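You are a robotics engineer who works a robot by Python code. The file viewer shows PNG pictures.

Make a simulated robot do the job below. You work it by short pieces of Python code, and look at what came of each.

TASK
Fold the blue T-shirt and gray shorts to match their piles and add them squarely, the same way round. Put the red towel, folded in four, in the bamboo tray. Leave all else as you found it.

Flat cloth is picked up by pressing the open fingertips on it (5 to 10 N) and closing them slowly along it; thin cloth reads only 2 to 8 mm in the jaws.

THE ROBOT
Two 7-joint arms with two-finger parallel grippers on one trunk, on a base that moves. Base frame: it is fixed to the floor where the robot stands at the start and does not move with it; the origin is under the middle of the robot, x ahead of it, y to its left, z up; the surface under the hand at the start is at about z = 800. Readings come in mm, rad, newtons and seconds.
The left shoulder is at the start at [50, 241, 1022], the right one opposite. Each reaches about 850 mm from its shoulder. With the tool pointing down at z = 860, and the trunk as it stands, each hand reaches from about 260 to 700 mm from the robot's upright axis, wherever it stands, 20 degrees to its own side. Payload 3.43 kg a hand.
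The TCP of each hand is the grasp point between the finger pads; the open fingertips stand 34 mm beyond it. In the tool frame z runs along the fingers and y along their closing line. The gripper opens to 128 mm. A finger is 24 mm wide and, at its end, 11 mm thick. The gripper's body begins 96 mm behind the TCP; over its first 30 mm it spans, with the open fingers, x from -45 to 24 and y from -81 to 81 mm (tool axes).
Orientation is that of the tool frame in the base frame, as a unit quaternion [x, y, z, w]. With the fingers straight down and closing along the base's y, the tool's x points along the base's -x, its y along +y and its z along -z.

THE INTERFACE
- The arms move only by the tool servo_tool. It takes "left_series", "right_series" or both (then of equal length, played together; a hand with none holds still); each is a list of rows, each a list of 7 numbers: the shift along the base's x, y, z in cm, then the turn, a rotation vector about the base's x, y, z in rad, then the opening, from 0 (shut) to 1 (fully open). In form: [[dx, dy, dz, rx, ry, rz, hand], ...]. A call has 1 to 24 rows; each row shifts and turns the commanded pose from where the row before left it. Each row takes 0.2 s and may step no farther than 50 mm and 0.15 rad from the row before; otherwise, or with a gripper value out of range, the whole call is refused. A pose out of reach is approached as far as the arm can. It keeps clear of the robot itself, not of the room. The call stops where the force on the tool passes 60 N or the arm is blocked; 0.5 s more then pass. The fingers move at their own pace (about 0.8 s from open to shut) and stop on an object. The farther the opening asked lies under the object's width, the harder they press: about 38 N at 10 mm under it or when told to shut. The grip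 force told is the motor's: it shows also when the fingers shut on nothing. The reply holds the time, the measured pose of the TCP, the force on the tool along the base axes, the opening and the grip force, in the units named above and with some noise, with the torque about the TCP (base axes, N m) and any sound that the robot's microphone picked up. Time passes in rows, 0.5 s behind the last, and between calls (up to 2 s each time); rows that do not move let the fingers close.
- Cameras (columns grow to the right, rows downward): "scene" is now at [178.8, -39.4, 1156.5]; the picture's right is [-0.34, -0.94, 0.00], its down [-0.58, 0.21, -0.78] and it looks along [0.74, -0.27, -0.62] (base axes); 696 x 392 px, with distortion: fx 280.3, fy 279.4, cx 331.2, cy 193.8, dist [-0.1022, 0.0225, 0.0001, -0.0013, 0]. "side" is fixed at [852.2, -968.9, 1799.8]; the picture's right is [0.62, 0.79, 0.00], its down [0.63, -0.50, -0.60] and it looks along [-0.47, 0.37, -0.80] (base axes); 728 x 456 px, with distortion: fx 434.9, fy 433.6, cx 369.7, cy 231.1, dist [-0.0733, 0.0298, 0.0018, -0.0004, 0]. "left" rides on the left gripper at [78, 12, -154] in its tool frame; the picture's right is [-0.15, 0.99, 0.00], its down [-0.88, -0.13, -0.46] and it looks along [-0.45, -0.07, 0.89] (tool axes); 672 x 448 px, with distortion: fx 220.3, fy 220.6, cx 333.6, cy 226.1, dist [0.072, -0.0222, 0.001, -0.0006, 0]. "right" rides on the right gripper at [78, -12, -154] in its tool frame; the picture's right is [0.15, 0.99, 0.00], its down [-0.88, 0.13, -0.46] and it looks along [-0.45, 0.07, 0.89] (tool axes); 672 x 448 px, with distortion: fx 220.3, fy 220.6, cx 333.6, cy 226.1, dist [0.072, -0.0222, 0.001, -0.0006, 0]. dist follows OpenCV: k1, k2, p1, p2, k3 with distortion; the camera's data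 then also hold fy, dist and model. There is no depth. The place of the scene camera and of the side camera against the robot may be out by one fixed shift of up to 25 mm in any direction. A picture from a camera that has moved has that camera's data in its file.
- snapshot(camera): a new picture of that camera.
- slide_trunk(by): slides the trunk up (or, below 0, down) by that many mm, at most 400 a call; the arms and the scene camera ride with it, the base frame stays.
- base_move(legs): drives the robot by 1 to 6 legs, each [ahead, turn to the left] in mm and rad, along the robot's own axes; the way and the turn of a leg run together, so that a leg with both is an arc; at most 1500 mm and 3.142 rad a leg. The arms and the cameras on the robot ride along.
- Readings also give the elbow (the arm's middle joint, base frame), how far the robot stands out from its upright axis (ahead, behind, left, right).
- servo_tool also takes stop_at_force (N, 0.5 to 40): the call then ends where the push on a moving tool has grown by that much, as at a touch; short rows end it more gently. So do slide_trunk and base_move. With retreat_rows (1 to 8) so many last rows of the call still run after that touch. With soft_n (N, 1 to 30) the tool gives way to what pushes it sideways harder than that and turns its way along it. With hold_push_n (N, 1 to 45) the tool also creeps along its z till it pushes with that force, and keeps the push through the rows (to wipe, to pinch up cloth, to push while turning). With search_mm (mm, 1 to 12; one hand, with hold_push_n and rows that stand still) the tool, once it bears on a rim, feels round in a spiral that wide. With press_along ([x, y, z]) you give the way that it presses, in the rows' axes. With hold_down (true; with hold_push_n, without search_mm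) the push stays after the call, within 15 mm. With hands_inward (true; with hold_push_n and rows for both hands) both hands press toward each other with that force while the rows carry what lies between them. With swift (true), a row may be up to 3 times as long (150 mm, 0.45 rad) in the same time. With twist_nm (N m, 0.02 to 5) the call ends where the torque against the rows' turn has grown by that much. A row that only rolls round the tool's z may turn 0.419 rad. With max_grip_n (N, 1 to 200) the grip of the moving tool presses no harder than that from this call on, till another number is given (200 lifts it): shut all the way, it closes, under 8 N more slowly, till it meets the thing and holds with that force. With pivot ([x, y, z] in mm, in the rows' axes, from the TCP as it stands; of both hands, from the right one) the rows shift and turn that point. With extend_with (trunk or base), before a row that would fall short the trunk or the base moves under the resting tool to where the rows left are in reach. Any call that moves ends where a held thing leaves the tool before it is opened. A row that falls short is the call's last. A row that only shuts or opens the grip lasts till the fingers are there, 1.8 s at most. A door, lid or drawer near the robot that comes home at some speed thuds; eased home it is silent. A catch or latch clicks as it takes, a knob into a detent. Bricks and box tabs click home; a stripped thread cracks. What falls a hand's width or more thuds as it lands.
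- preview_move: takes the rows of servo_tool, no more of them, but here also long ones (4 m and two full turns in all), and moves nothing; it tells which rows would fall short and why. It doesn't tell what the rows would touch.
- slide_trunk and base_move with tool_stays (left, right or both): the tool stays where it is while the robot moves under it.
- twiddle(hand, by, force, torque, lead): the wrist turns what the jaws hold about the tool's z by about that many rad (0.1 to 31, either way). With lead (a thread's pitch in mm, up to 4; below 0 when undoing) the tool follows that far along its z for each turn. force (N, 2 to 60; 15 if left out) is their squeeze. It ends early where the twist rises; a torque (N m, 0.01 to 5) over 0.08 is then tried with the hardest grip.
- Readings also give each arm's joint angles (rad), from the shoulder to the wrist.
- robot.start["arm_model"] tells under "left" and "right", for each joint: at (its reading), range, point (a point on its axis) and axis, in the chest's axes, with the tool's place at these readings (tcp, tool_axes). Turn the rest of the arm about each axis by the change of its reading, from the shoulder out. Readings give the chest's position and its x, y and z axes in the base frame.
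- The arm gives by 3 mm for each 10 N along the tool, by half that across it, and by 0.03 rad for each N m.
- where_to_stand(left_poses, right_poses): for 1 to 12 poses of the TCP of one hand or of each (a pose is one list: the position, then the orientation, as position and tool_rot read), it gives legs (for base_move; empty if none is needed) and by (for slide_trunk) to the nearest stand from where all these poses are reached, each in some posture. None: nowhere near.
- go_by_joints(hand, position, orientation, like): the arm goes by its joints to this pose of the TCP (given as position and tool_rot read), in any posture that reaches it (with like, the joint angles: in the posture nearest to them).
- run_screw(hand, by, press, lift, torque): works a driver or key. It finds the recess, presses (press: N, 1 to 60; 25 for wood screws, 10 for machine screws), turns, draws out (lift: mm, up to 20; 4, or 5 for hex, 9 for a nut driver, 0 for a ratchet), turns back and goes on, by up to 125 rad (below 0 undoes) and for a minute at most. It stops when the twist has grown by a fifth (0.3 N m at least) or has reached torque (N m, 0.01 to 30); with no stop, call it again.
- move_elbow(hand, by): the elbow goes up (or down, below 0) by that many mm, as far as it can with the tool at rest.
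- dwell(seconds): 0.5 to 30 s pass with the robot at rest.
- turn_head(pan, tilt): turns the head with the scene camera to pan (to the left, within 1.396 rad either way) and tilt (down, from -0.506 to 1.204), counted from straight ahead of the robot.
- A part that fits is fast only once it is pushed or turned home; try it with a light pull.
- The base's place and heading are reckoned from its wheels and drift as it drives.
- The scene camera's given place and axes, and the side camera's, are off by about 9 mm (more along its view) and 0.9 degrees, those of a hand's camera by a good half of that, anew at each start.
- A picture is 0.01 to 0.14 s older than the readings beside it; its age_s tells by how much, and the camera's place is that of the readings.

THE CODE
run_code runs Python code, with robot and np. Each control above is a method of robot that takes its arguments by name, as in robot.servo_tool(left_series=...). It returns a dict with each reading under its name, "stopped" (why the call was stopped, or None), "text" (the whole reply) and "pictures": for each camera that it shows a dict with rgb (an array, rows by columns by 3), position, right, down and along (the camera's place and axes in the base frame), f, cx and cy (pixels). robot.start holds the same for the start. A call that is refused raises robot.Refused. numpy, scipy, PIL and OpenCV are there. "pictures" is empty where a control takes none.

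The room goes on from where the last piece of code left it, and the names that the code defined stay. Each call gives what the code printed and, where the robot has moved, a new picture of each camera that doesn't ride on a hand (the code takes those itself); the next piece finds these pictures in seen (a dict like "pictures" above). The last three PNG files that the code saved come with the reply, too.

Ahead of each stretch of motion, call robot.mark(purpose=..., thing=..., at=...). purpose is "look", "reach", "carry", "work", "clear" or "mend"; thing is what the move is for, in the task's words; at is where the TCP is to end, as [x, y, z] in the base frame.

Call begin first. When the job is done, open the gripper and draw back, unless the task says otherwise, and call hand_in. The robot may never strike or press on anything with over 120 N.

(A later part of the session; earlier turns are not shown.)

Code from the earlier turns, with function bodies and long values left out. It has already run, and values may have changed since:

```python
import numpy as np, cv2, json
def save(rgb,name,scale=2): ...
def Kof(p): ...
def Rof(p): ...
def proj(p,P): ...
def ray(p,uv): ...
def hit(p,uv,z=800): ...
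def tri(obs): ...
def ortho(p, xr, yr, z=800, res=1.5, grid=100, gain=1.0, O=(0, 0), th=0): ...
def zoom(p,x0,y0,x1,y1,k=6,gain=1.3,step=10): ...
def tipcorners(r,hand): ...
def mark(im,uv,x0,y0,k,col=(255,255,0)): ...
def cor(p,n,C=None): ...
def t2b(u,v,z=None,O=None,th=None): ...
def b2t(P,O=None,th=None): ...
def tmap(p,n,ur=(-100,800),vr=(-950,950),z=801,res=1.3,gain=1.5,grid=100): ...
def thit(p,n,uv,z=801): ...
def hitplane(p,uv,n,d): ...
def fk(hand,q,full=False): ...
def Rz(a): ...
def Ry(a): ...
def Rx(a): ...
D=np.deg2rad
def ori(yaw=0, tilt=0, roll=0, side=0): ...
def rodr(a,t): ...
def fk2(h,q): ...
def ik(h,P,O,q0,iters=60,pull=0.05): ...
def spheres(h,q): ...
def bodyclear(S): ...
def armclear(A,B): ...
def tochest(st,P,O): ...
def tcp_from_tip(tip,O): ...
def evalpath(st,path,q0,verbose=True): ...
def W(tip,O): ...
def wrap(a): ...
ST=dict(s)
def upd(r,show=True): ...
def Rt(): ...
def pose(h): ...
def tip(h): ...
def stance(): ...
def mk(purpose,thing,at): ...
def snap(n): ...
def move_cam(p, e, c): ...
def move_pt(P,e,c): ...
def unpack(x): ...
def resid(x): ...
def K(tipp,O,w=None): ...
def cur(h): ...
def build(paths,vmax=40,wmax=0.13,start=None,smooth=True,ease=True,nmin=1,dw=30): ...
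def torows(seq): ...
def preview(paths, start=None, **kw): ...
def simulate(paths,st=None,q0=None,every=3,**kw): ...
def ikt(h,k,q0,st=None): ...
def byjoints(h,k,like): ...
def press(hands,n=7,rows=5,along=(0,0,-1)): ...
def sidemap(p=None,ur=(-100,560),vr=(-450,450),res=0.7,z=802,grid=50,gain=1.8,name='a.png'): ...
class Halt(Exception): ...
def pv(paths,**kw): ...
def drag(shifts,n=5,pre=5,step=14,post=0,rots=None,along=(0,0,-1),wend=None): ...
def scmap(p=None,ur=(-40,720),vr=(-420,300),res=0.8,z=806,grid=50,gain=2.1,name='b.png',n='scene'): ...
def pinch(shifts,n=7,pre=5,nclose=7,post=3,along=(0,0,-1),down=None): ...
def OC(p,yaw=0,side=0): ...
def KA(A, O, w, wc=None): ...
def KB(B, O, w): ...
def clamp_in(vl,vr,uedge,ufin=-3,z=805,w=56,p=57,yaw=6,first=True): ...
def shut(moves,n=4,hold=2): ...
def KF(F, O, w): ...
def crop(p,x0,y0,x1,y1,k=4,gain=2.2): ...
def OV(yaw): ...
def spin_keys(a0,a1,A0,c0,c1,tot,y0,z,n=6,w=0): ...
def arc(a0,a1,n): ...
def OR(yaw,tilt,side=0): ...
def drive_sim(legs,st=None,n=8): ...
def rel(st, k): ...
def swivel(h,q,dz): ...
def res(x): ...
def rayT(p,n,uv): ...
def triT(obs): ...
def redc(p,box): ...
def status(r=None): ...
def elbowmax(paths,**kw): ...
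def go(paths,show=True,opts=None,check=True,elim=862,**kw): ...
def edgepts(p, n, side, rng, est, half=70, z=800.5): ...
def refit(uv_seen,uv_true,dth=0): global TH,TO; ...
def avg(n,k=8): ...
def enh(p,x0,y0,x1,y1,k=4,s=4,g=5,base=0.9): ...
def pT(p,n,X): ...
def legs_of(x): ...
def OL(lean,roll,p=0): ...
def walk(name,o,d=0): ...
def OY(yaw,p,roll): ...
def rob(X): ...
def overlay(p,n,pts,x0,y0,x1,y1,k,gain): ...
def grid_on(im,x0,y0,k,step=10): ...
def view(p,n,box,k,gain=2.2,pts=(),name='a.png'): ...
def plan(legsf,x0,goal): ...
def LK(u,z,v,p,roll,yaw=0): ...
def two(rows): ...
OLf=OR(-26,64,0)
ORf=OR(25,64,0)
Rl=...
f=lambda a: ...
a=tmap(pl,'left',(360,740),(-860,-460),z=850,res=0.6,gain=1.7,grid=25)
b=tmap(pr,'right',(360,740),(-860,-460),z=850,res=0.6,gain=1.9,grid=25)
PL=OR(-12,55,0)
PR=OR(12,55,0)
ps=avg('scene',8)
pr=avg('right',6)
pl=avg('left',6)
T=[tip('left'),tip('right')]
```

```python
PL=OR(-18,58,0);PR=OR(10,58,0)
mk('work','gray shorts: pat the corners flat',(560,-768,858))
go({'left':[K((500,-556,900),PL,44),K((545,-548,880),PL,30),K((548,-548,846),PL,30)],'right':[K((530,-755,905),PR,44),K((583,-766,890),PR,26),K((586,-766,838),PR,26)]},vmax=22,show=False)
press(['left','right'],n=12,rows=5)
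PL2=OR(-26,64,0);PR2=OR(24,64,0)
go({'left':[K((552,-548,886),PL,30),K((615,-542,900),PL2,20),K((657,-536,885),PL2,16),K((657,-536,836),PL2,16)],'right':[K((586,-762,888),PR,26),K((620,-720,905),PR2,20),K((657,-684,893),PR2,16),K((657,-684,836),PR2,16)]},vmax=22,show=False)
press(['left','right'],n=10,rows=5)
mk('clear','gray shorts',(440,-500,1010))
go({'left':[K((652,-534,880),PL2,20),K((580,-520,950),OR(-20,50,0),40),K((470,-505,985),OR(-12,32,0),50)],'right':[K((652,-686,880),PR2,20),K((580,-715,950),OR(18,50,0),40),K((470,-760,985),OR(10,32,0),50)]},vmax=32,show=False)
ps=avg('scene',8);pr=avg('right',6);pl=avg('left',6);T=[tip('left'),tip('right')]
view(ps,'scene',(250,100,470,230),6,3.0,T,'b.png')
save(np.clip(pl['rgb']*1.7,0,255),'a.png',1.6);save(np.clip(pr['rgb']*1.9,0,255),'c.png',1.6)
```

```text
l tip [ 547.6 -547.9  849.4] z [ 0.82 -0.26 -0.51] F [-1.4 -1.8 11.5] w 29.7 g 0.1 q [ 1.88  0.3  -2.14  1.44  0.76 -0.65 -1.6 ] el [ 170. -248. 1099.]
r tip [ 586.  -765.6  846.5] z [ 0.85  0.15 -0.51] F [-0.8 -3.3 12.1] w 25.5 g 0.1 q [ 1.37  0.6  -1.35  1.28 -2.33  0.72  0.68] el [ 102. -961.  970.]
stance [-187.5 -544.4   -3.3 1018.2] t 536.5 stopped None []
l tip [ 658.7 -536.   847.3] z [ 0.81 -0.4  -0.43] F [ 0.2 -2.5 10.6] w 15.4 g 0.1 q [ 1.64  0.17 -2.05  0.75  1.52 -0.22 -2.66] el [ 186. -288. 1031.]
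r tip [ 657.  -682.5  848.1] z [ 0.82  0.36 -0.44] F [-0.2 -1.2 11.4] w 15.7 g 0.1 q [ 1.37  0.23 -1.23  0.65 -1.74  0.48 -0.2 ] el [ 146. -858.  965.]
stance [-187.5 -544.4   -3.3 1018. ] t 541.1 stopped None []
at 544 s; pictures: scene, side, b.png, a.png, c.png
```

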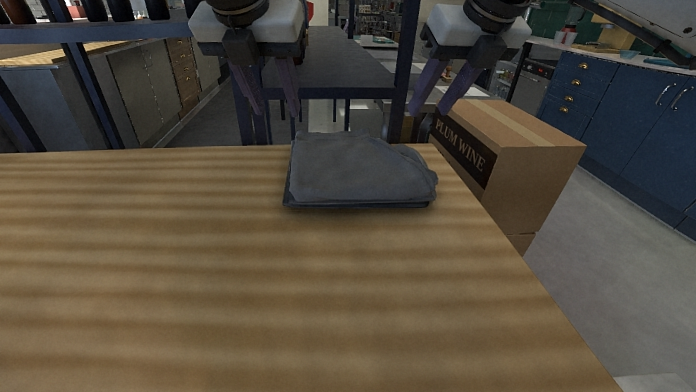

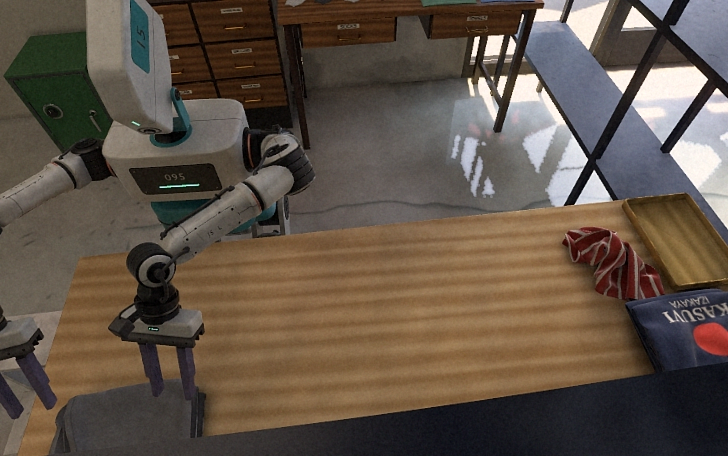

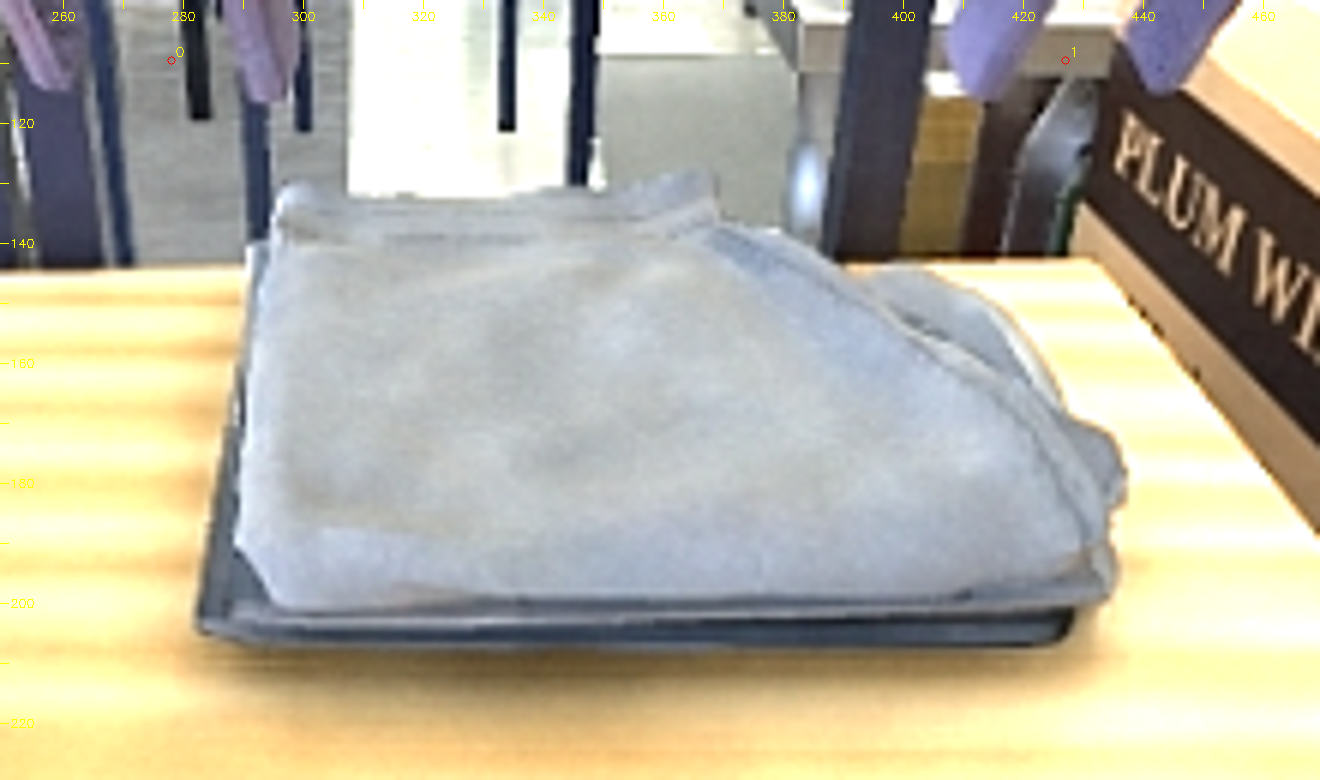

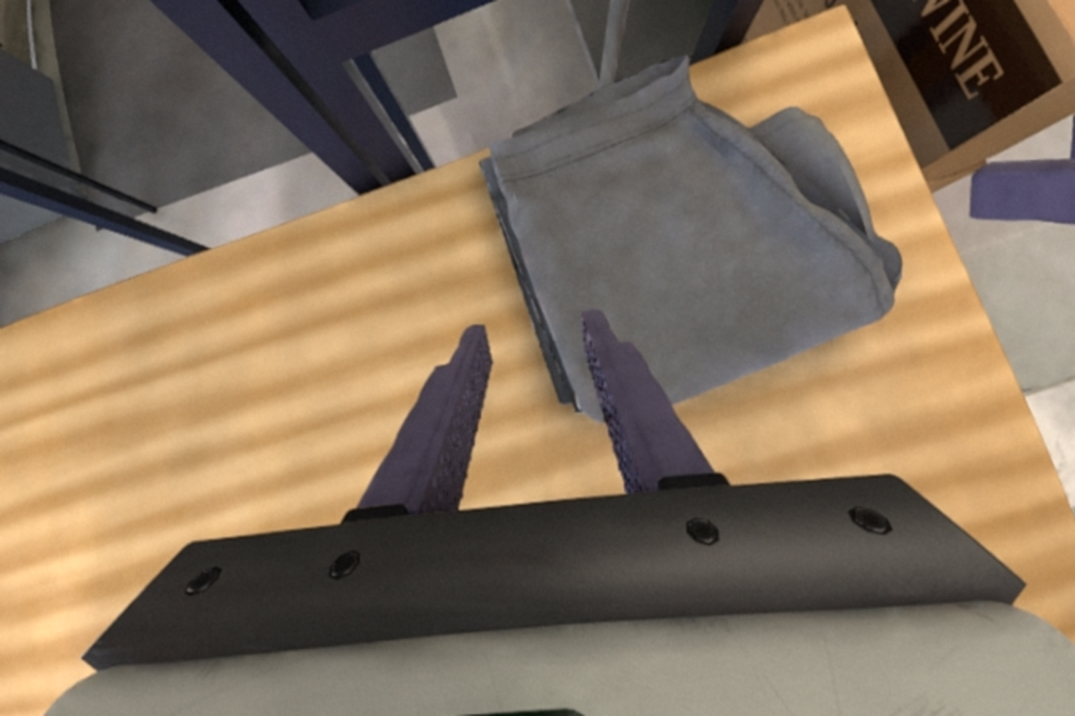

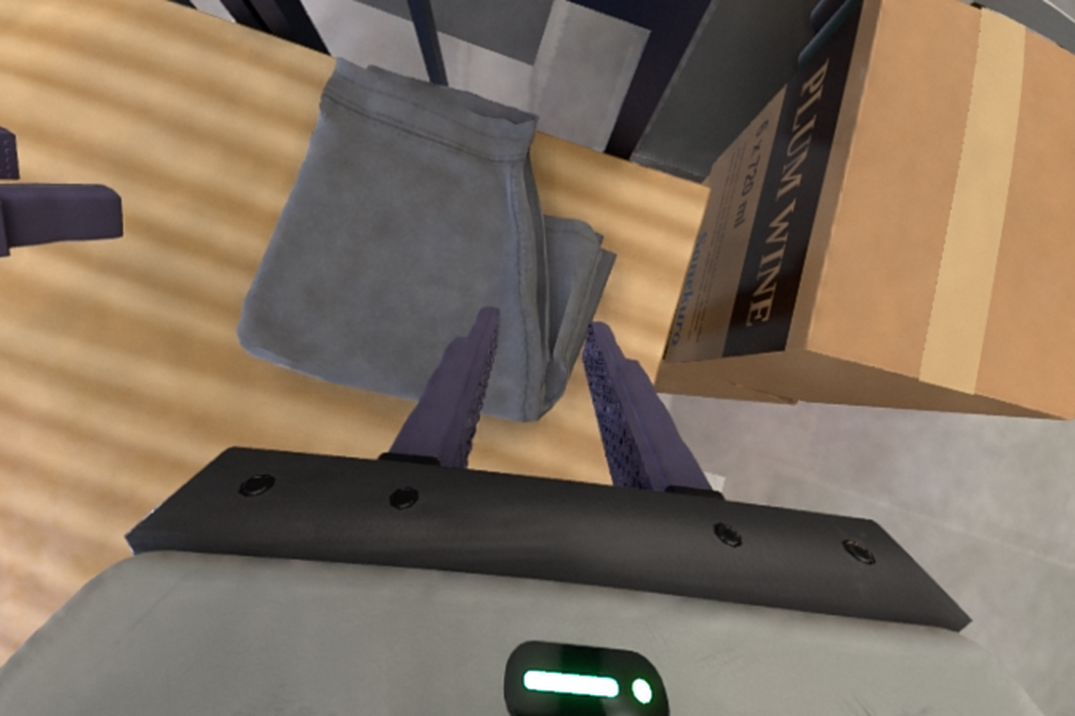

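```python
import inspect
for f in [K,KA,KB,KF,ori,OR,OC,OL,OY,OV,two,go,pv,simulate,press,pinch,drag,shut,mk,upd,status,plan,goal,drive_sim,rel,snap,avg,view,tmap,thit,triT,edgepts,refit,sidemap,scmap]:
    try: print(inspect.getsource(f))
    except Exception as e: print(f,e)
status()
```

```text
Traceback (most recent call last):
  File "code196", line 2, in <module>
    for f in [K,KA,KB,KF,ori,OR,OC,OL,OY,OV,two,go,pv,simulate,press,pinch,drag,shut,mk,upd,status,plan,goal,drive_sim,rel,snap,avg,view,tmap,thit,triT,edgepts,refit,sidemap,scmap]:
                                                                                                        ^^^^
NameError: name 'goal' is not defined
at 544 s; pictures: none, as the robot has not moved
```

```python
names='K,KA,KB,KF,ori,OR,OC,OL,OY,OV,two,go,pv,simulate,press,pinch,drag,shut,mk,upd,status,plan,drive_sim,rel,snap,avg'.split(',')
status()
```

```text
l tip [ 468.4 -504.5  973.8] z [ 0.5  -0.11 -0.86] F [-0.6 -1.6 -0.3] w 50.4 g 0.0 q [ 2.19  0.28 -1.98  1.22  1.85 -1.18 -2.4 ] el [ 131. -253. 1187.]
r tip [ 469.1 -762.   974. ] z [ 0.5   0.09 -0.86] F [-0.6  0.3  0. ] w 48.3 g 0.0 q [ 1.81  0.54 -1.34  1.23 -1.73  1.49  0.47] el [ 107. -945. 1088.]
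stance [-187.5 -544.4   -3.3 1017.8] t 543.7 stopped None []
at 544 s; pictures: none, as the robot has not moved
```

```python
names='view,tmap,thit,triT,edgepts,refit,sidemap,scmap,stance,tip,pose,cur,ikt,byjoints,clamp_in,rayT,pT,save,crop,enh'.split(',')
ps=avg('side',8)
save(np.clip(ps['rgb']*1.5,0,255),'a.png',2)
sidemap(ps,ur=(-60,720),vr=(200,960),res=0.8,name='b.png')
```

```text
at 544 s; pictures: a.png, b.png
```

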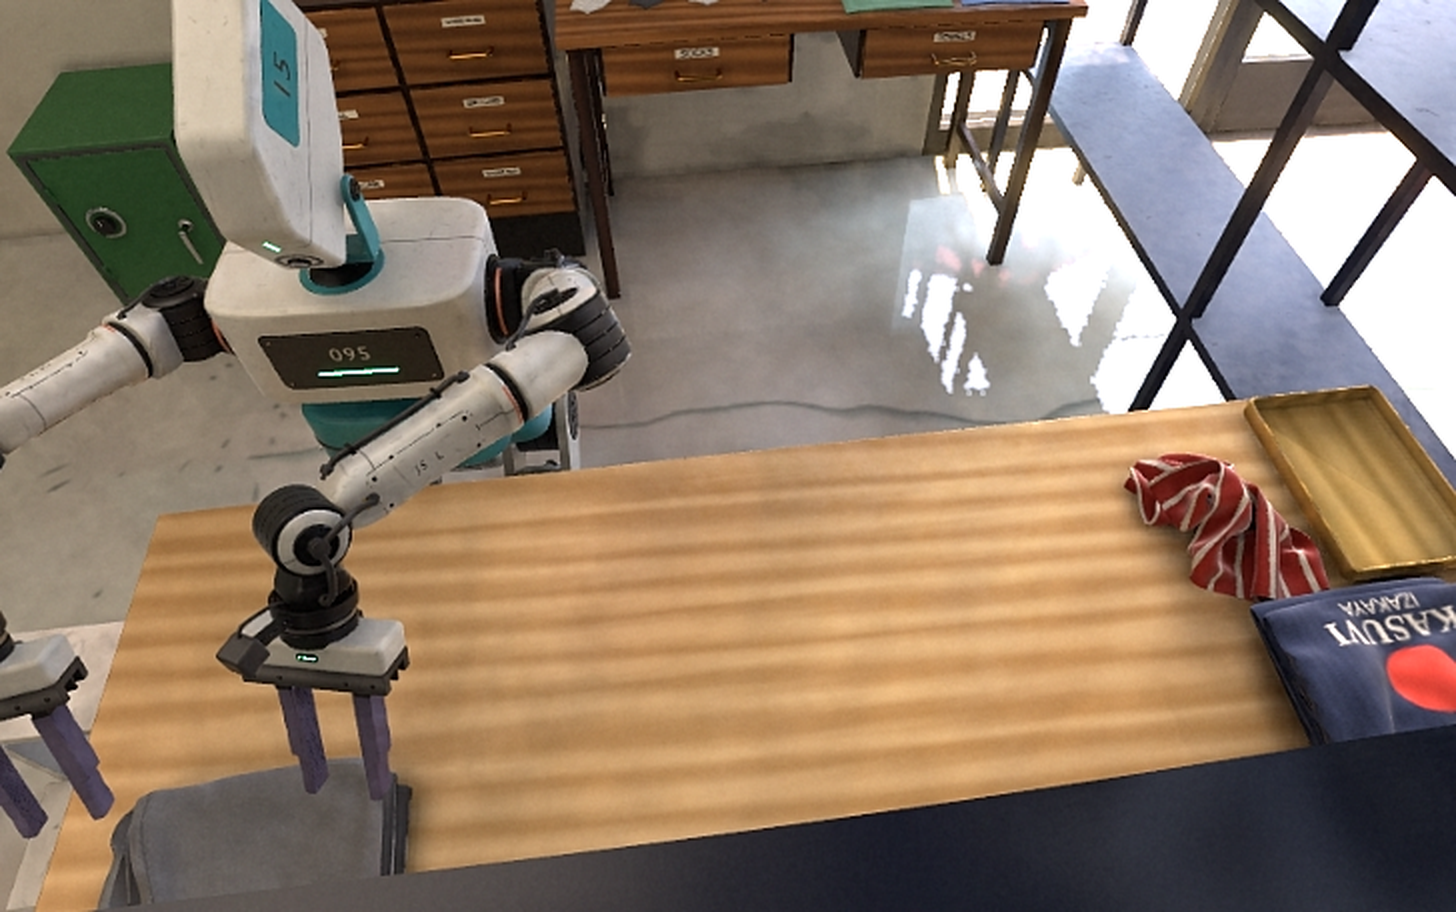

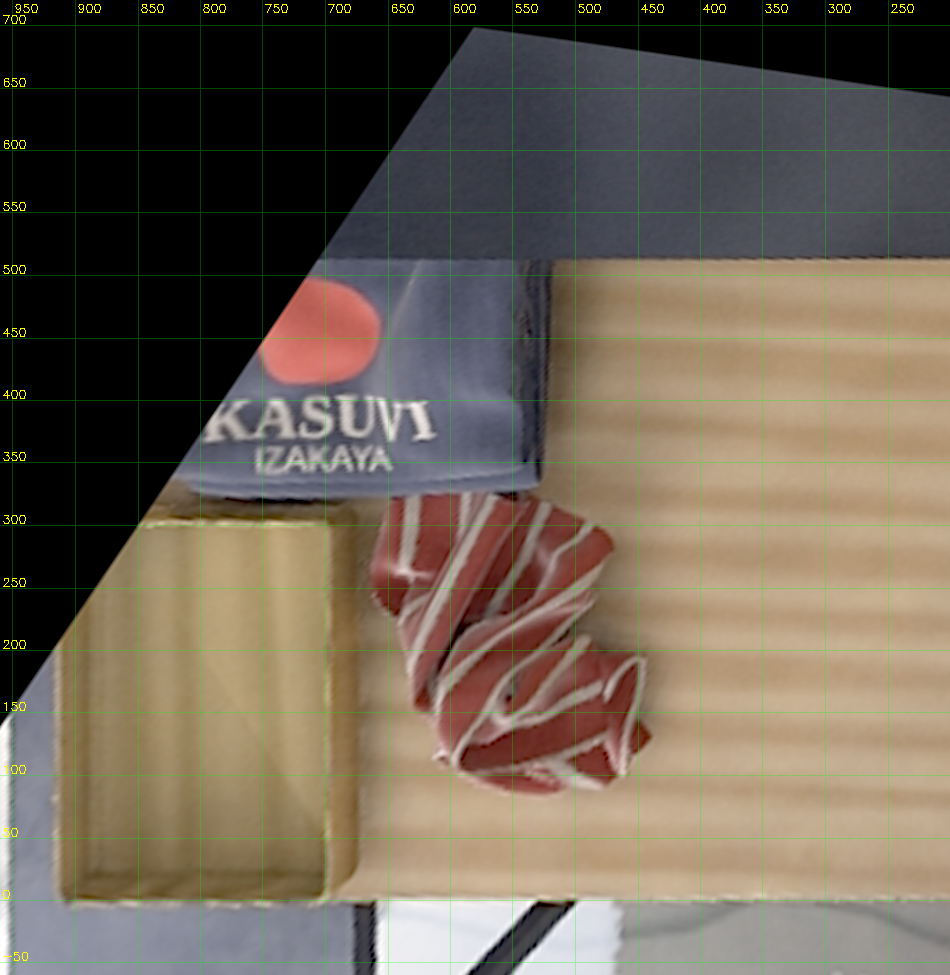

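```python
cands=[]
for k,v_ in list(globals().items()):
    if isinstance(v_,dict) and 'rgb' in v_ and 'position' in v_:
        try:
            X=np.ravel(t2b(200,550,810));uv=np.ravel(proj(v_,X));H,W_=v_['rgb'].shape[:2]
            d=X-np.array(v_['position']);
            if 0<uv[0]<W_ and 0<uv[1]<H and d@np.array(v_['along'])>0: cands.append((round(float(np.linalg.norm(d))),k,W_,uv.round().tolist(),np.ravel(b2t(np.array(v_['position'],float))).round().tolist()))
        except Exception as e: pass
for c in sorted(cands)[:25]: print(c)
```

```text
(554, 'cl', 672, [330.0, 318.0], [-193.0, 398.0, 1170.0])
(651, 'cr', 672, [430.0, 365.0], [-72.0, 54.0, 1132.0])
(684, 'cc', 696, [251.0, 146.0], [-333.0, 262.0, 1129.0])
(1328, 'cs', 728, [620.0, 266.0], [706.0, -196.0, 1784.0])
(1337, 'p', 728, [612.0, 268.0], [716.0, -187.0, 1800.0])
(1337, 'pd', 728, [612.0, 268.0], [716.0, -187.0, 1800.0])
(1337, 'ps', 728, [612.0, 268.0], [716.0, -187.0, 1800.0])
(1337, 'sd', 728, [612.0, 268.0], [716.0, -187.0, 1800.0])
(1488, 'pr0', 672, [296.0, 79.0], [172.0, -871.0, 1252.0])
(1498, 'pr1', 672, [321.0, 178.0], [181.0, -855.0, 1328.0])
at 544 s; pictures: none, as the robot has not moved
```

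```python
ps=avg('side',24)
view(ps,'side',(550,205,680,315),9,gain=1.7,name='a.png')
```

```text
at 544 s; pictures: a.png
```

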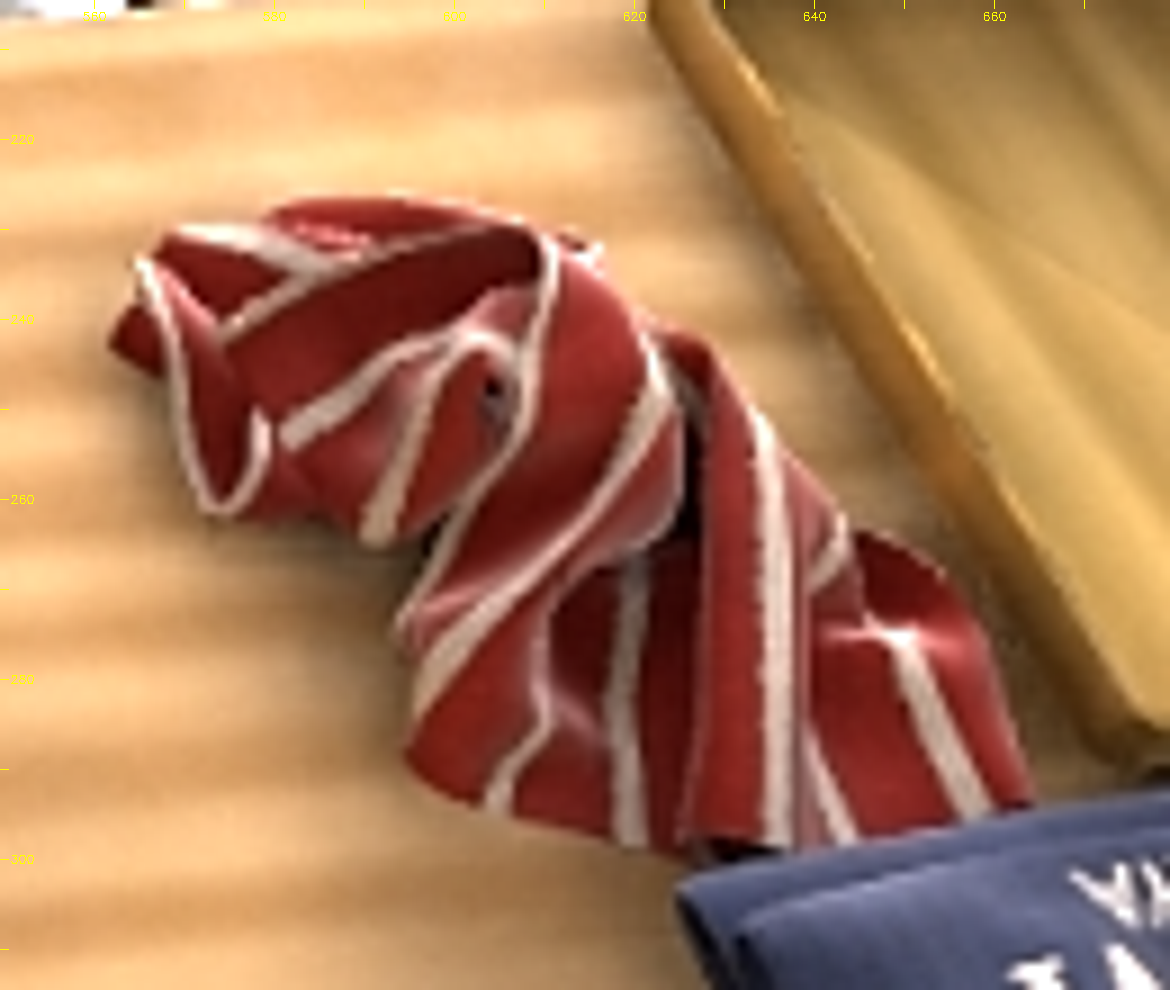

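```python
G=(-200,330,12)
legs=plan(lambda x:[[-230,D(x[0])],[x[1],0],[300,D(x[2])]],[70,700,-60],G)
st=stance()
kl=K((470,215,975),OR(8,25),50);kr=K((370,-60,975),OR(25,25),50)
paths={'left':[rel(st,kl)],'right':[rel(st,kr)]}
q=simulate(paths,every=3)
print(rel(G,kl)[0].round(),rel(G,kr)[0].round())
print({k:ST[k] for k in ST if 'stand' in k or 'out' in k})
```

```text
[[-230.0, 96.0], [800.0, 0.0], [300.0, -81.0]]
[[-188.0, -544.0, -3.0], [-244.0, -553.0, 21.0], [-292.0, -584.0, 45.0], [-323.0, -631.0, 69.0], [-333.0, -688.0, 93.0], [-342.0, -488.0, 93.0], [-351.0, -288.0, 93.0], [-360.0, -88.0, 93.0], [-369.0, 112.0, 93.0], [-359.0, 186.0, 72.0], [-324.0, 252.0, 52.0], [-269.0, 302.0, 32.0], [-200.0, 330.0, 12.0]]
0 l e=0/0.00 q=[ 2.2  0.3 -1.9  1.2  1.8 -1.2 -2.4] el=[ 135. -250. 1180.] body=118 | r e=0/0.00 q=[ 1.8  0.5 -1.4  1.2 -1.7  1.5  0.5] el=[ 106. -945. 1091.] body=157 arms=123
3 l e=0/0.00 q=[ 2.2  0.5 -1.8  1.5  1.7 -1.3 -2.2] el=[ 119. -193. 1176.] body=143 | r e=0/0.00 q=[ 1.9  0.7 -1.4  1.6 -1.6  1.5  0.7] el=[  82. -974. 1103.] body=169 arms=127
6 l e=0/0.00 q=[ 2.2  0.7 -1.8  1.8  1.7 -1.5 -2. ] el=[  90. -138. 1167.] body=167 | r e=0/0.00 q=[ 2.   0.7 -1.4  2.  -1.5  1.6  1. ] el=[  67. -980. 1128.] body=136 arms=141
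9 l e=0/0.00 q=[ 2.3  0.8 -1.7  2.   1.7 -1.6 -1.9] el=[  61.  -98. 1156.] body=173 | r e=0/0.00 q=[ 2.1  0.6 -1.4  2.2 -1.3  1.6  1.2] el=[  61. -963. 1162.] body=47 arms=162
[215. 638. 975.] [174. 348. 975.]
{'stands out': [690.0, 280.0, 380.0, 450.0], "left joints allow a turn about the tool's z of": [0.524, -5.585], "right joints allow a turn about the tool's z of": [2.618, -3.491], 'right hand out of reach, approached as far as the arm can': 'row 3 (row 3: joint 3, 4 at its end (1 is at the shoulder); short by 8.0 mm and 0.035 rad)'}
at 544 s; pictures: none, as the robot has not moved
```

```python
for z in (0,250,450,600): print(z,thit(ps,'side',[(55,312),(0,316)],z=z).round())
legs=plan(lambda x:[[-200,D(x[0])],[x[1],0],[220,D(x[2])]],[70,700,-60],G)
tr=drive_sim(legs,n=6)
for u,v_,h in tr[:8]:
    c=[(u+a*np.cos(h)-l*np.sin(h),v_+a*np.sin(h)+l*np.cos(h)) for a,l in((-280,225),(-280,-225),(300,-225))]
    print(np.round(c).tolist())
```

```text
0 [[ -299. -1519.     0.]
 [ -310. -1776.     0.]]
250 [[ -153. -1331.   250.]
 [ -162. -1552.   250.]]
450 [[  -36. -1181.   450.]
 [  -44. -1373.   450.]]
600 [[   52. -1068.   600.]
 [   45. -1239.   600.]]
[[-200.0, 94.0], [839.0, 0.0], [220.0, -79.0]]
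[[-188.0, -544.0, -3.0], [-237.0, -552.0, 20.0], [-279.0, -578.0, 44.0], [-307.0, -619.0, 67.0], [-316.0, -668.0, 91.0], [-319.0, -458.0, 91.0], [-322.0, -248.0, 91.0], [-324.0, -38.0, 91.0], [-327.0, 171.0, 91.0], [-318.0, 225.0, 71.0], [-292.0, 273.0, 51.0], [-251.0, 310.0, 32.0], [-200.0, 330.0, 12.0]]
[[-454.0, -303.0], [-480.0, -753.0], [99.0, -787.0]]
[[-542.0, -387.0], [-446.0, -827.0], [120.0, -703.0]]
[[-605.0, -491.0], [-393.0, -889.0], [119.0, -616.0]]
[[-637.0, -609.0], [-326.0, -934.0], [94.0, -533.0]]
[[-636.0, -730.0], [-249.0, -960.0], [47.0, -461.0]]
[[-602.0, -847.0], [-167.0, -963.0], [-17.0, -403.0]]
[[-538.0, -950.0], [-88.0, -945.0], [-95.0, -365.0]]
[[-540.0, -810.0], [-90.0, -805.0], [-97.0, -225.0]]
at 544 s; pictures: none, as the robot has not moved
```

```python
kl=K((480,215,985),OR(8,25),50);kr=K((400,-90,985),OR(22,25),50)
st=stance();paths={'left':[rel(st,kl)],'right':[rel(st,kr)]}
mk('reach','red towel',rel(G,kl)[0]+[0,0,30])
go(paths,vmax=45)
legs=plan(lambda x:[[-190,D(x[0])],[x[1],0],[210,D(x[2])]],[90,830,-80],G)
upd(robot.base_move(legs=legs))
upd(robot.turn_head(pan=0.25,tilt=0.72),False)
pl=avg('left',8);pr=avg('right',8);pc=avg('scene',8)
save(np.clip(pl['rgb']*1.6,0,255),'a.png',2);save(np.clip(pr['rgb']*1.6,0,255),'b.png',2)
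```

```text
rows 8
l tip [ 304.4 -358.1  984.5] z [ 0.42  0.04 -0.91] F [-0.  -1.7 -0.2] w 50.4 g 0.0 q [ 2.57  0.74 -2.09  1.92  1.89 -1.39 -1.98] el [  25. -119. 1215.]
r tip [ 207.  -657.3  985. ] z [ 0.4   0.14 -0.91] F [0.3 0.3 0.1] w 48.3 g 0.0 q [ 1.94  0.64 -1.19  2.09 -1.39  1.74  1.12] el [  77. -973. 1120.]
stance [-187.5 -544.4   -3.3 1017.9] t 545.9 stopped None []
[[-190.0, 94.0], [840.0, 0.0], [210.0, -79.0]]
[[-188.0, -544.0, -3.0], [-234.0, -551.0, 20.0], [-274.0, -576.0, 44.0], [-301.0, -615.0, 67.0], [-310.0, -661.0, 91.0], [-313.0, -451.0, 91.0], [-315.0, -241.0, 91.0], [-318.0, -31.0, 91.0], [-321.0, 179.0, 91.0], [-313.0, 230.0, 71.0], [-288.0, 276.0, 51.0], [-248.0, 311.0, 32.0], [-200.0, 330.0, 12.0]]
l tip [267.9 631.9 983.9] z [ 0.39  0.15 -0.91] F [-0.1 -2.2  0.3] w 50.4 g 0.0 q [ 2.56  0.74 -2.08  1.91  1.89 -1.4  -1.98] el [ -62.  793. 1214.]
r tip [249.9 317.6 984.3] z [ 0.35  0.23 -0.91] F [-1.5 -1.  -0.6] w 48.3 g 0.0 q [ 1.94  0.64 -1.19  2.08 -1.4   1.74  1.12] el [ 204.  -20. 1119.]
stance [-161.9  326.9   11.4 1017.9] t 557.9 stopped None []
at 559 s; pictures: scene, side, a.png, b.png
```

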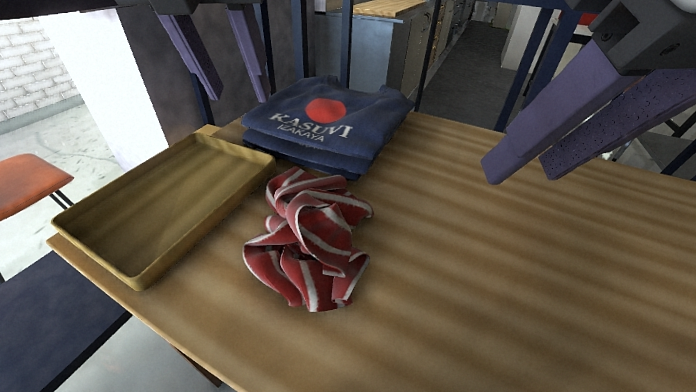

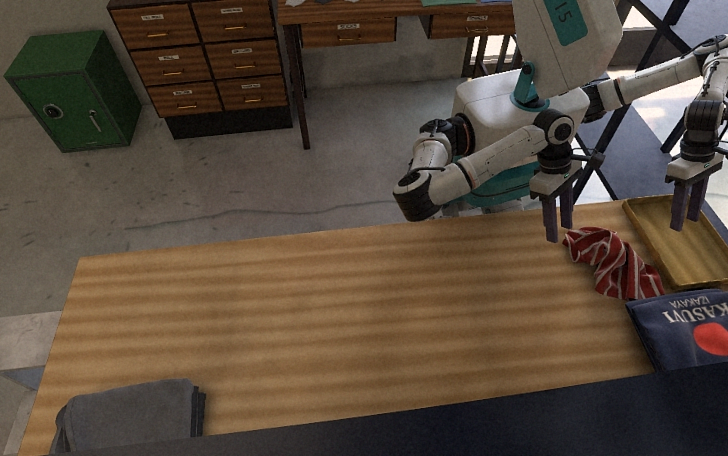

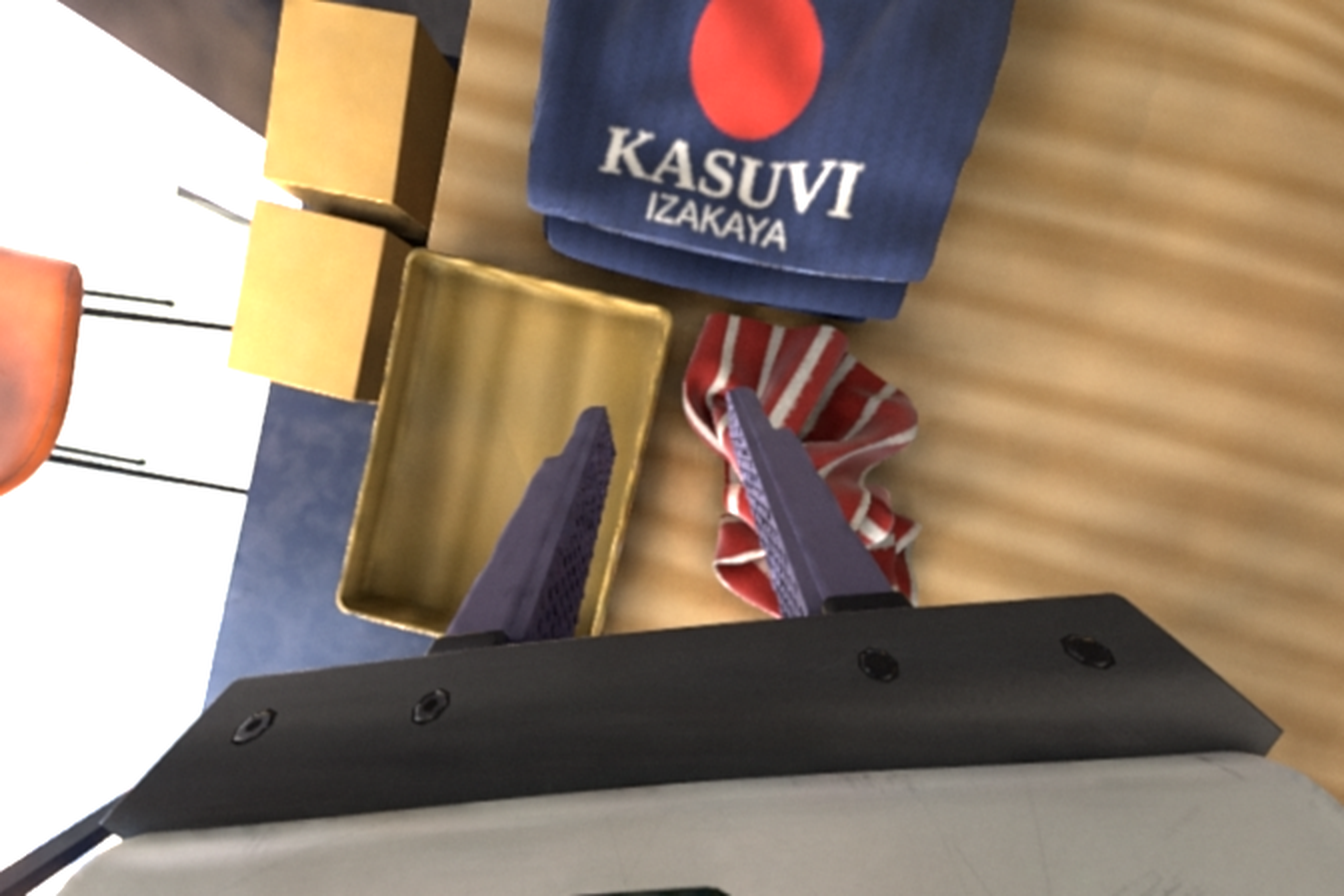

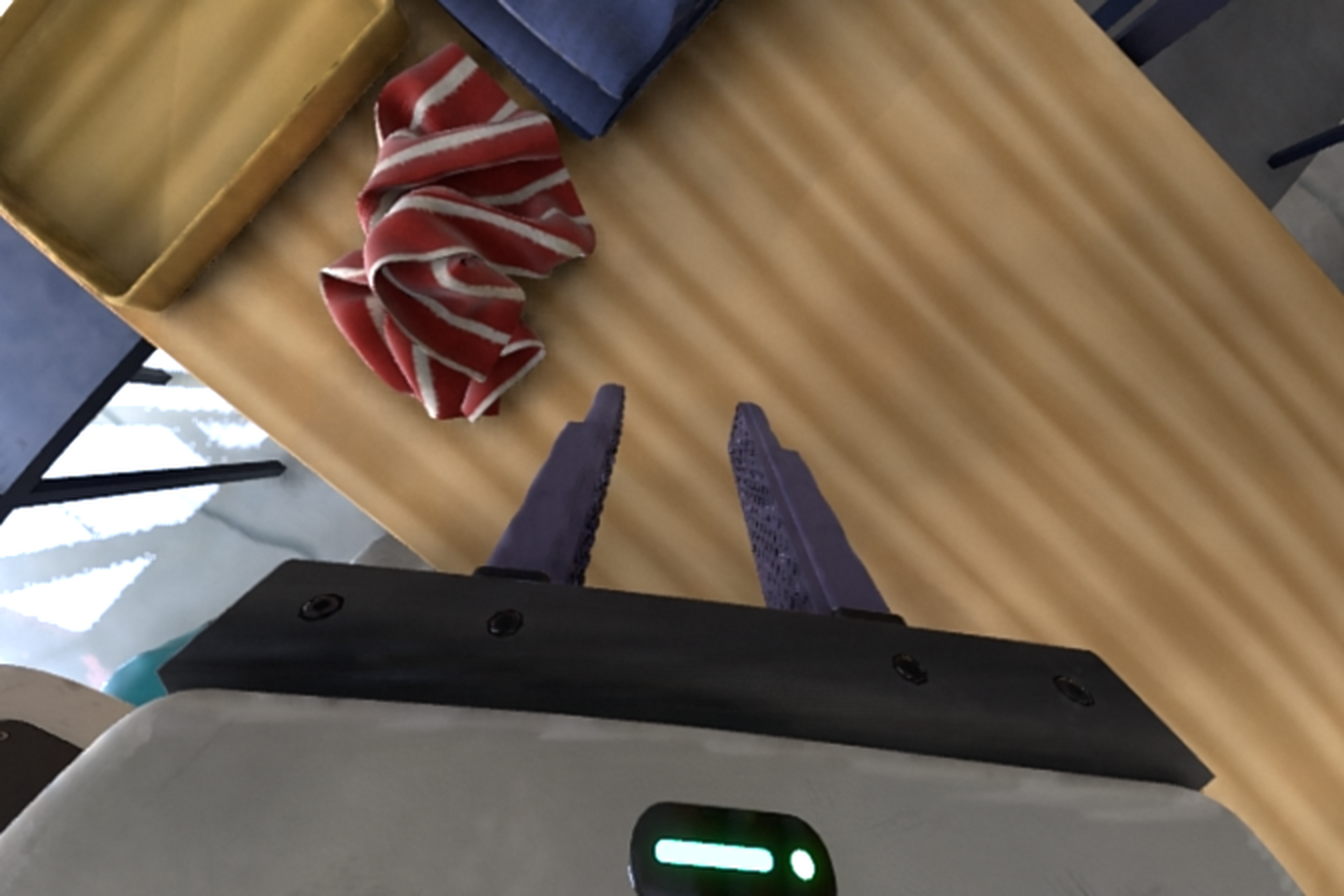

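```python
print('R near',edgepts(pr,'right','near',(330,640),0).round(1).tolist())
print('R far',edgepts(pr,'right','far',(-200,250),700).round(1).tolist())
print('L left',edgepts(pl,'left','left',(380,650),900,half=50).round(1).tolist())
print('C near',edgepts(pc,'scene','near',(450,650),0).round(1).tolist())
print('C far',edgepts(pc,'scene','far',(0,480),700).round(1).tolist())
pl=avg('left',20);pr=avg('right',20);pc=avg('scene',20)
view(pr,'right',(140,10,320,220),5,gain=2.0,name='a.png')
view(pc,'scene',(230,155,390,325),6,gain=2.4,name='b.png')
view(pl,'left',(330,140,480,320),5,gain=1.8,name='c.png')
```

```text
R near [[34.5, 386.4], [35.0, 414.5], [36.0, 442.7], [37.0, 470.9], [37.5, 499.1], [37.0, 527.3], [39.5, 555.5], [39.5, 583.6], [39.5, 611.8], [41.0, 640.0]]
R far [[731.5, 4.5], [732.5, 45.5], [733.5, 86.4], [734.5, 127.3], [735.0, 168.2], [735.5, 209.1], [736.5, 250.0]]
L left [[380.0, 878.2], [429.1, 878.6], [453.6, 877.5], [478.2, 876.4], [502.7, 875.4], [527.3, 872.5]]
C near []
C far [[724.5, 0.0], [724.5, 43.6], [673.0, 87.3], [727.5, 305.5], [728.0, 349.1], [729.0, 392.7], [731.5, 436.4]]
at 559 s; pictures: a.png, b.png, c.png
```

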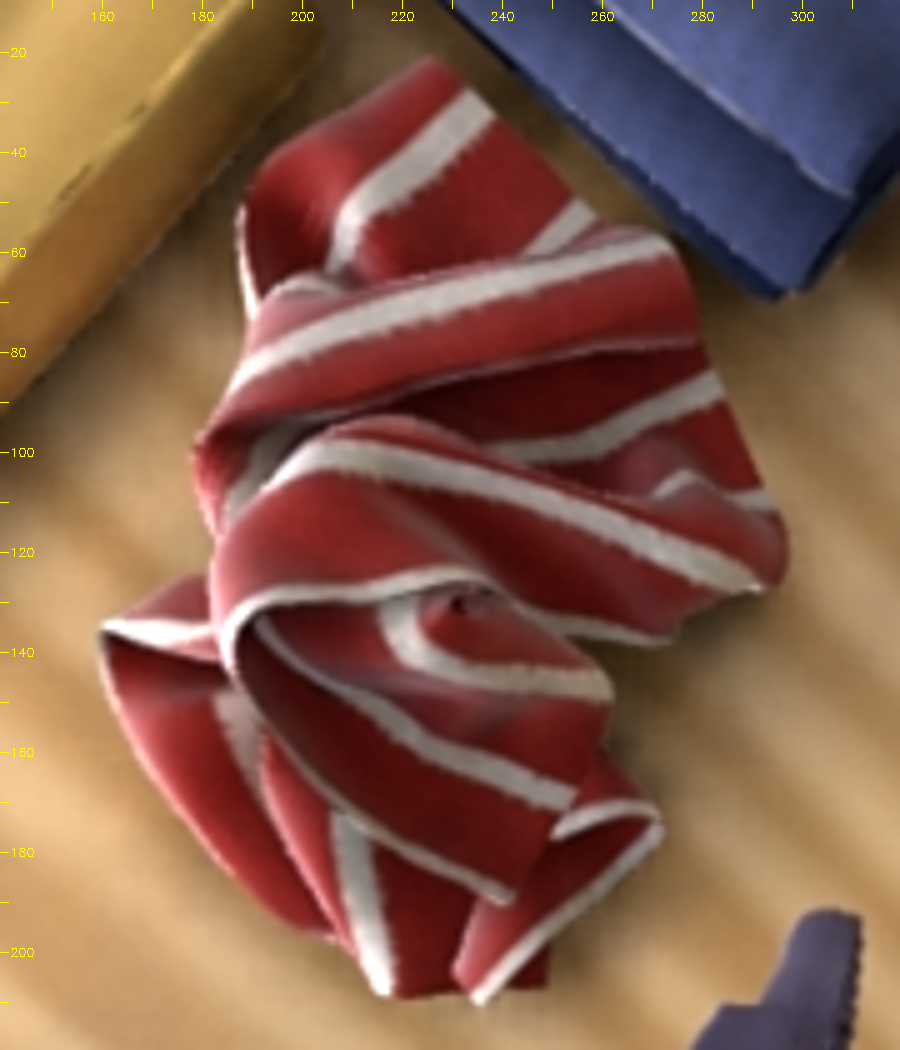

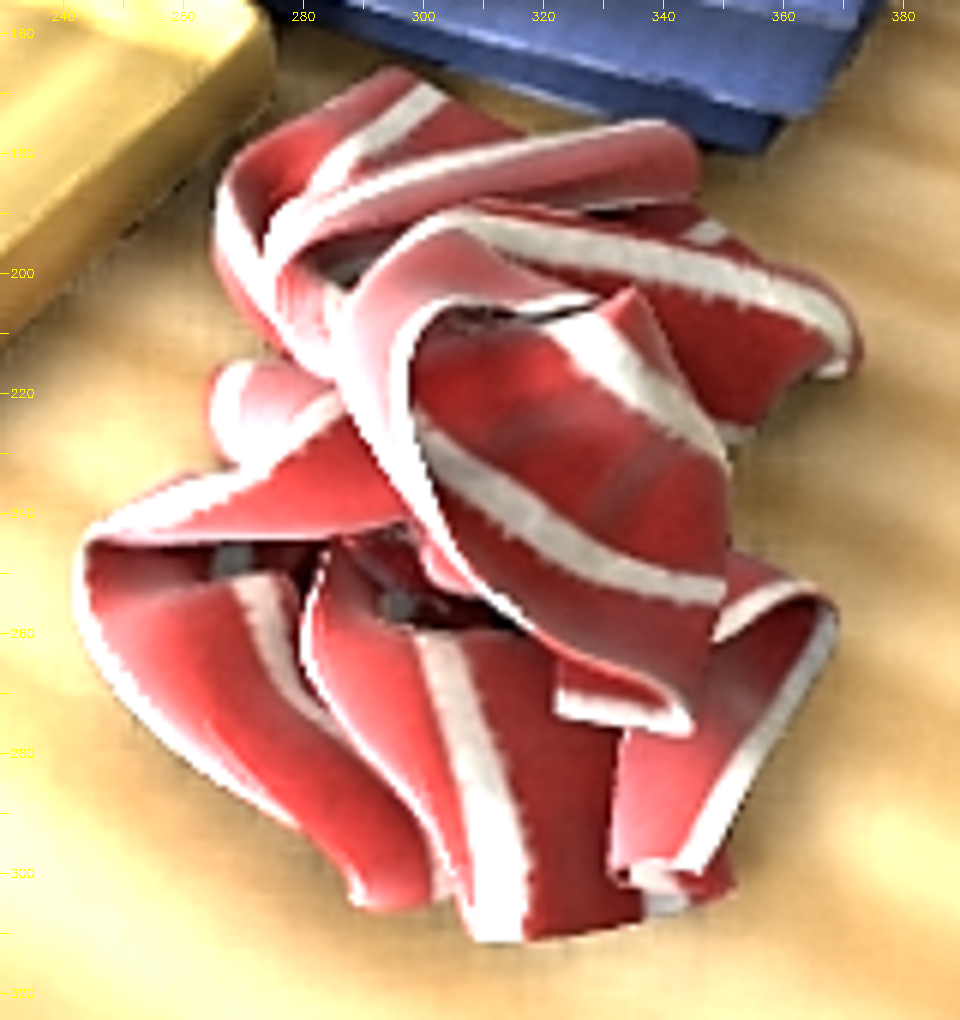

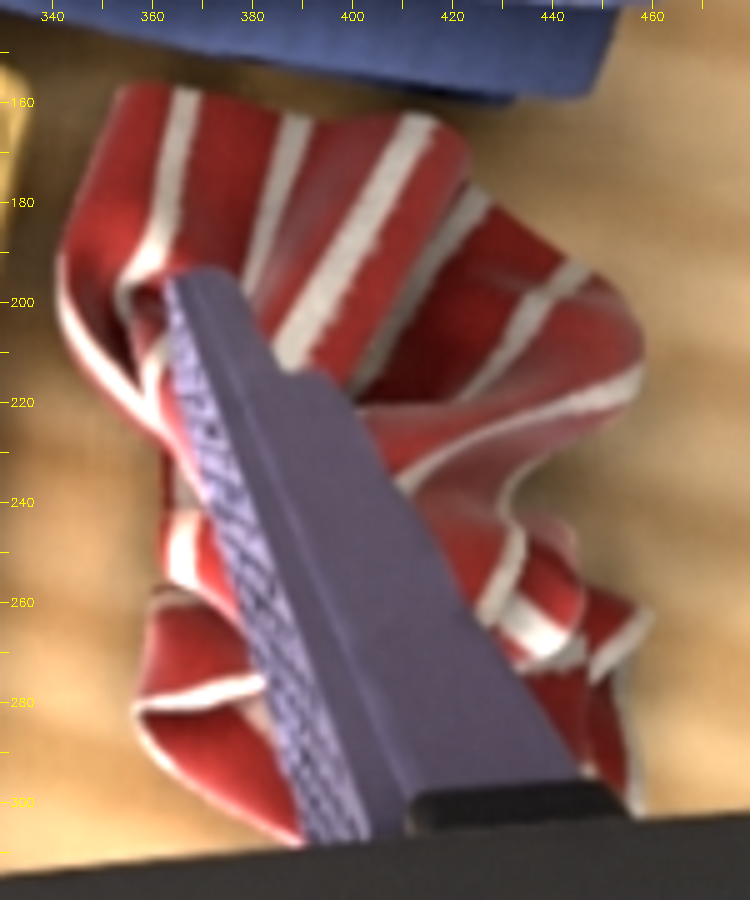

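```python
refit((450,877),(402,900),-1.3)
print(np.round(stance(),1))
print('R near',edgepts(pr,'right','near',(400,660),0).round(1).tolist())
print('R far',edgepts(pr,'right','far',(0,290),700).round(1).tolist())
print('L left',edgepts(pl,'left','left',(330,500),900,half=50).round(1).tolist())
ps=avg('side',16)
print('A',triT([(pr,'right',(249,207)),(pc,'scene',(352,303))]),triT([(pr,'right',(249,207)),(ps,'side',(561.5,242.5))]),thit(pr,'right',[(249,207)],802))
print('F1',triT([(pr,'right',(226,21)),(pl,'left',(354,157))]),triT([(pr,'right',(226,21)),(pc,'scene',(294,166))]))
print('S1 end',triT([(pr,'right',(236,30)),(pl,'left',(367,157))]),triT([(pr,'right',(236,30)),(pc,'scene',(301.5,169.5))]))
print('S2 end',triT([(pr,'right',(257,51)),(pl,'left',(389,163))]))
print('S3 end',triT([(pr,'right',(271,59)),(pl,'left',(414,163))]))
print('S4 end',triT([(pr,'right',(283,86)),(pl,'left',(425,178))]))
print('S5 end',triT([(pr,'right',(294,110)),(pl,'left',(445,193))]))
print('S6 end',triT([(pr,'right',(290,127)),(pl,'left',(457,215))]))
print('S7 end',triT([(pr,'right',(274,138)),(pc,'scene',(355,226))]),triT([(pr,'right',(274,138)),(ps,'side',(593.5,274.5))]))
print('top corner',triT([(pr,'right',(242,189)),(pc,'scene',(345,276))]))
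print('C2',triT([(pr,'right',(236,210)),(pc,'scene',(345,299))]))
print('C1',thit(pc,'scene',[(289,304)],803))
im=np.hstack([tmap(pr,'right',(40,400),(400,720),z=808,res=0.5,gain=2.0,grid=50),tmap(pl,'left',(40,400),(400,720),z=808,res=0.5,gain=1.8,grid=50)]);save(im,'a.png',1)
view(ps,'side',(550,205,680,315),9,gain=1.7,name='b.png')
```

```text
[-197.1  336.2   12.7 1017.9]
R near [[-2.0, 400.0], [-2.5, 423.6], [-2.5, 447.3], [-2.0, 470.9], [-2.0, 494.5], [-2.5, 518.2], [-2.5, 541.8], [-2.0, 565.5], [-2.5, 589.1], [-1.5, 612.7], [-2.5, 636.4], [-2.5, 660.0]]
R far [[703.5, 52.7], [703.5, 79.1], [703.0, 105.5], [703.5, 131.8], [703.5, 158.2], [703.0, 184.5], [703.0, 210.9], [702.5, 237.3]]
L left [[330.0, 900.7], [407.3, 901.4], [438.2, 900.0], [453.6, 900.4], [469.1, 897.1], [484.5, 897.5], [500.0, 897.1]]
A (array([129.3, 443.9, 802.5]), [0.9, 0.9]) (array([126.8, 444.8, 795.8]), [2.3, 2.3]) [[129.37762025 444.8976426  802.        ]]
F1 (array([321.3, 651.2, 808.3]), [2.6, 2.6]) (array([323.9, 650.8, 808.1]), [0.6, 0.6])
S1 end (array([323.2, 630.8, 810.7]), [0.7, 0.7]) (array([326.2, 635.9, 803.4]), [0.5, 0.5])
S2 end (array([324. , 593.4, 804.3]), [1.4, 1.4])
S3 end (array([325.3, 559.2, 823.2]), [0.1, 0.1])
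S4 end (array([313.3, 531.4, 802.8]), [1.4, 1.4])
S5 end (array([297.4, 494.7, 802. ]), [1.8, 1.8])
S6 end (array([267.2, 475.4, 819.8]), [3.6, 3.6])
S7 end (array([242.9, 489.1, 803.4]), [0.5, 0.5]) (array([241.8, 486.4, 803.4]), [2.3, 2.3])
top corner (array([147.3, 463.6, 823.3]), [1.8, 1.8])
C2 (array([117.5, 448.6, 828. ]), [0.6, 0.6])
C1 [[ 92.82051456 508.4517547  803.        ]]
at 559 s; pictures: a.png, b.png
```

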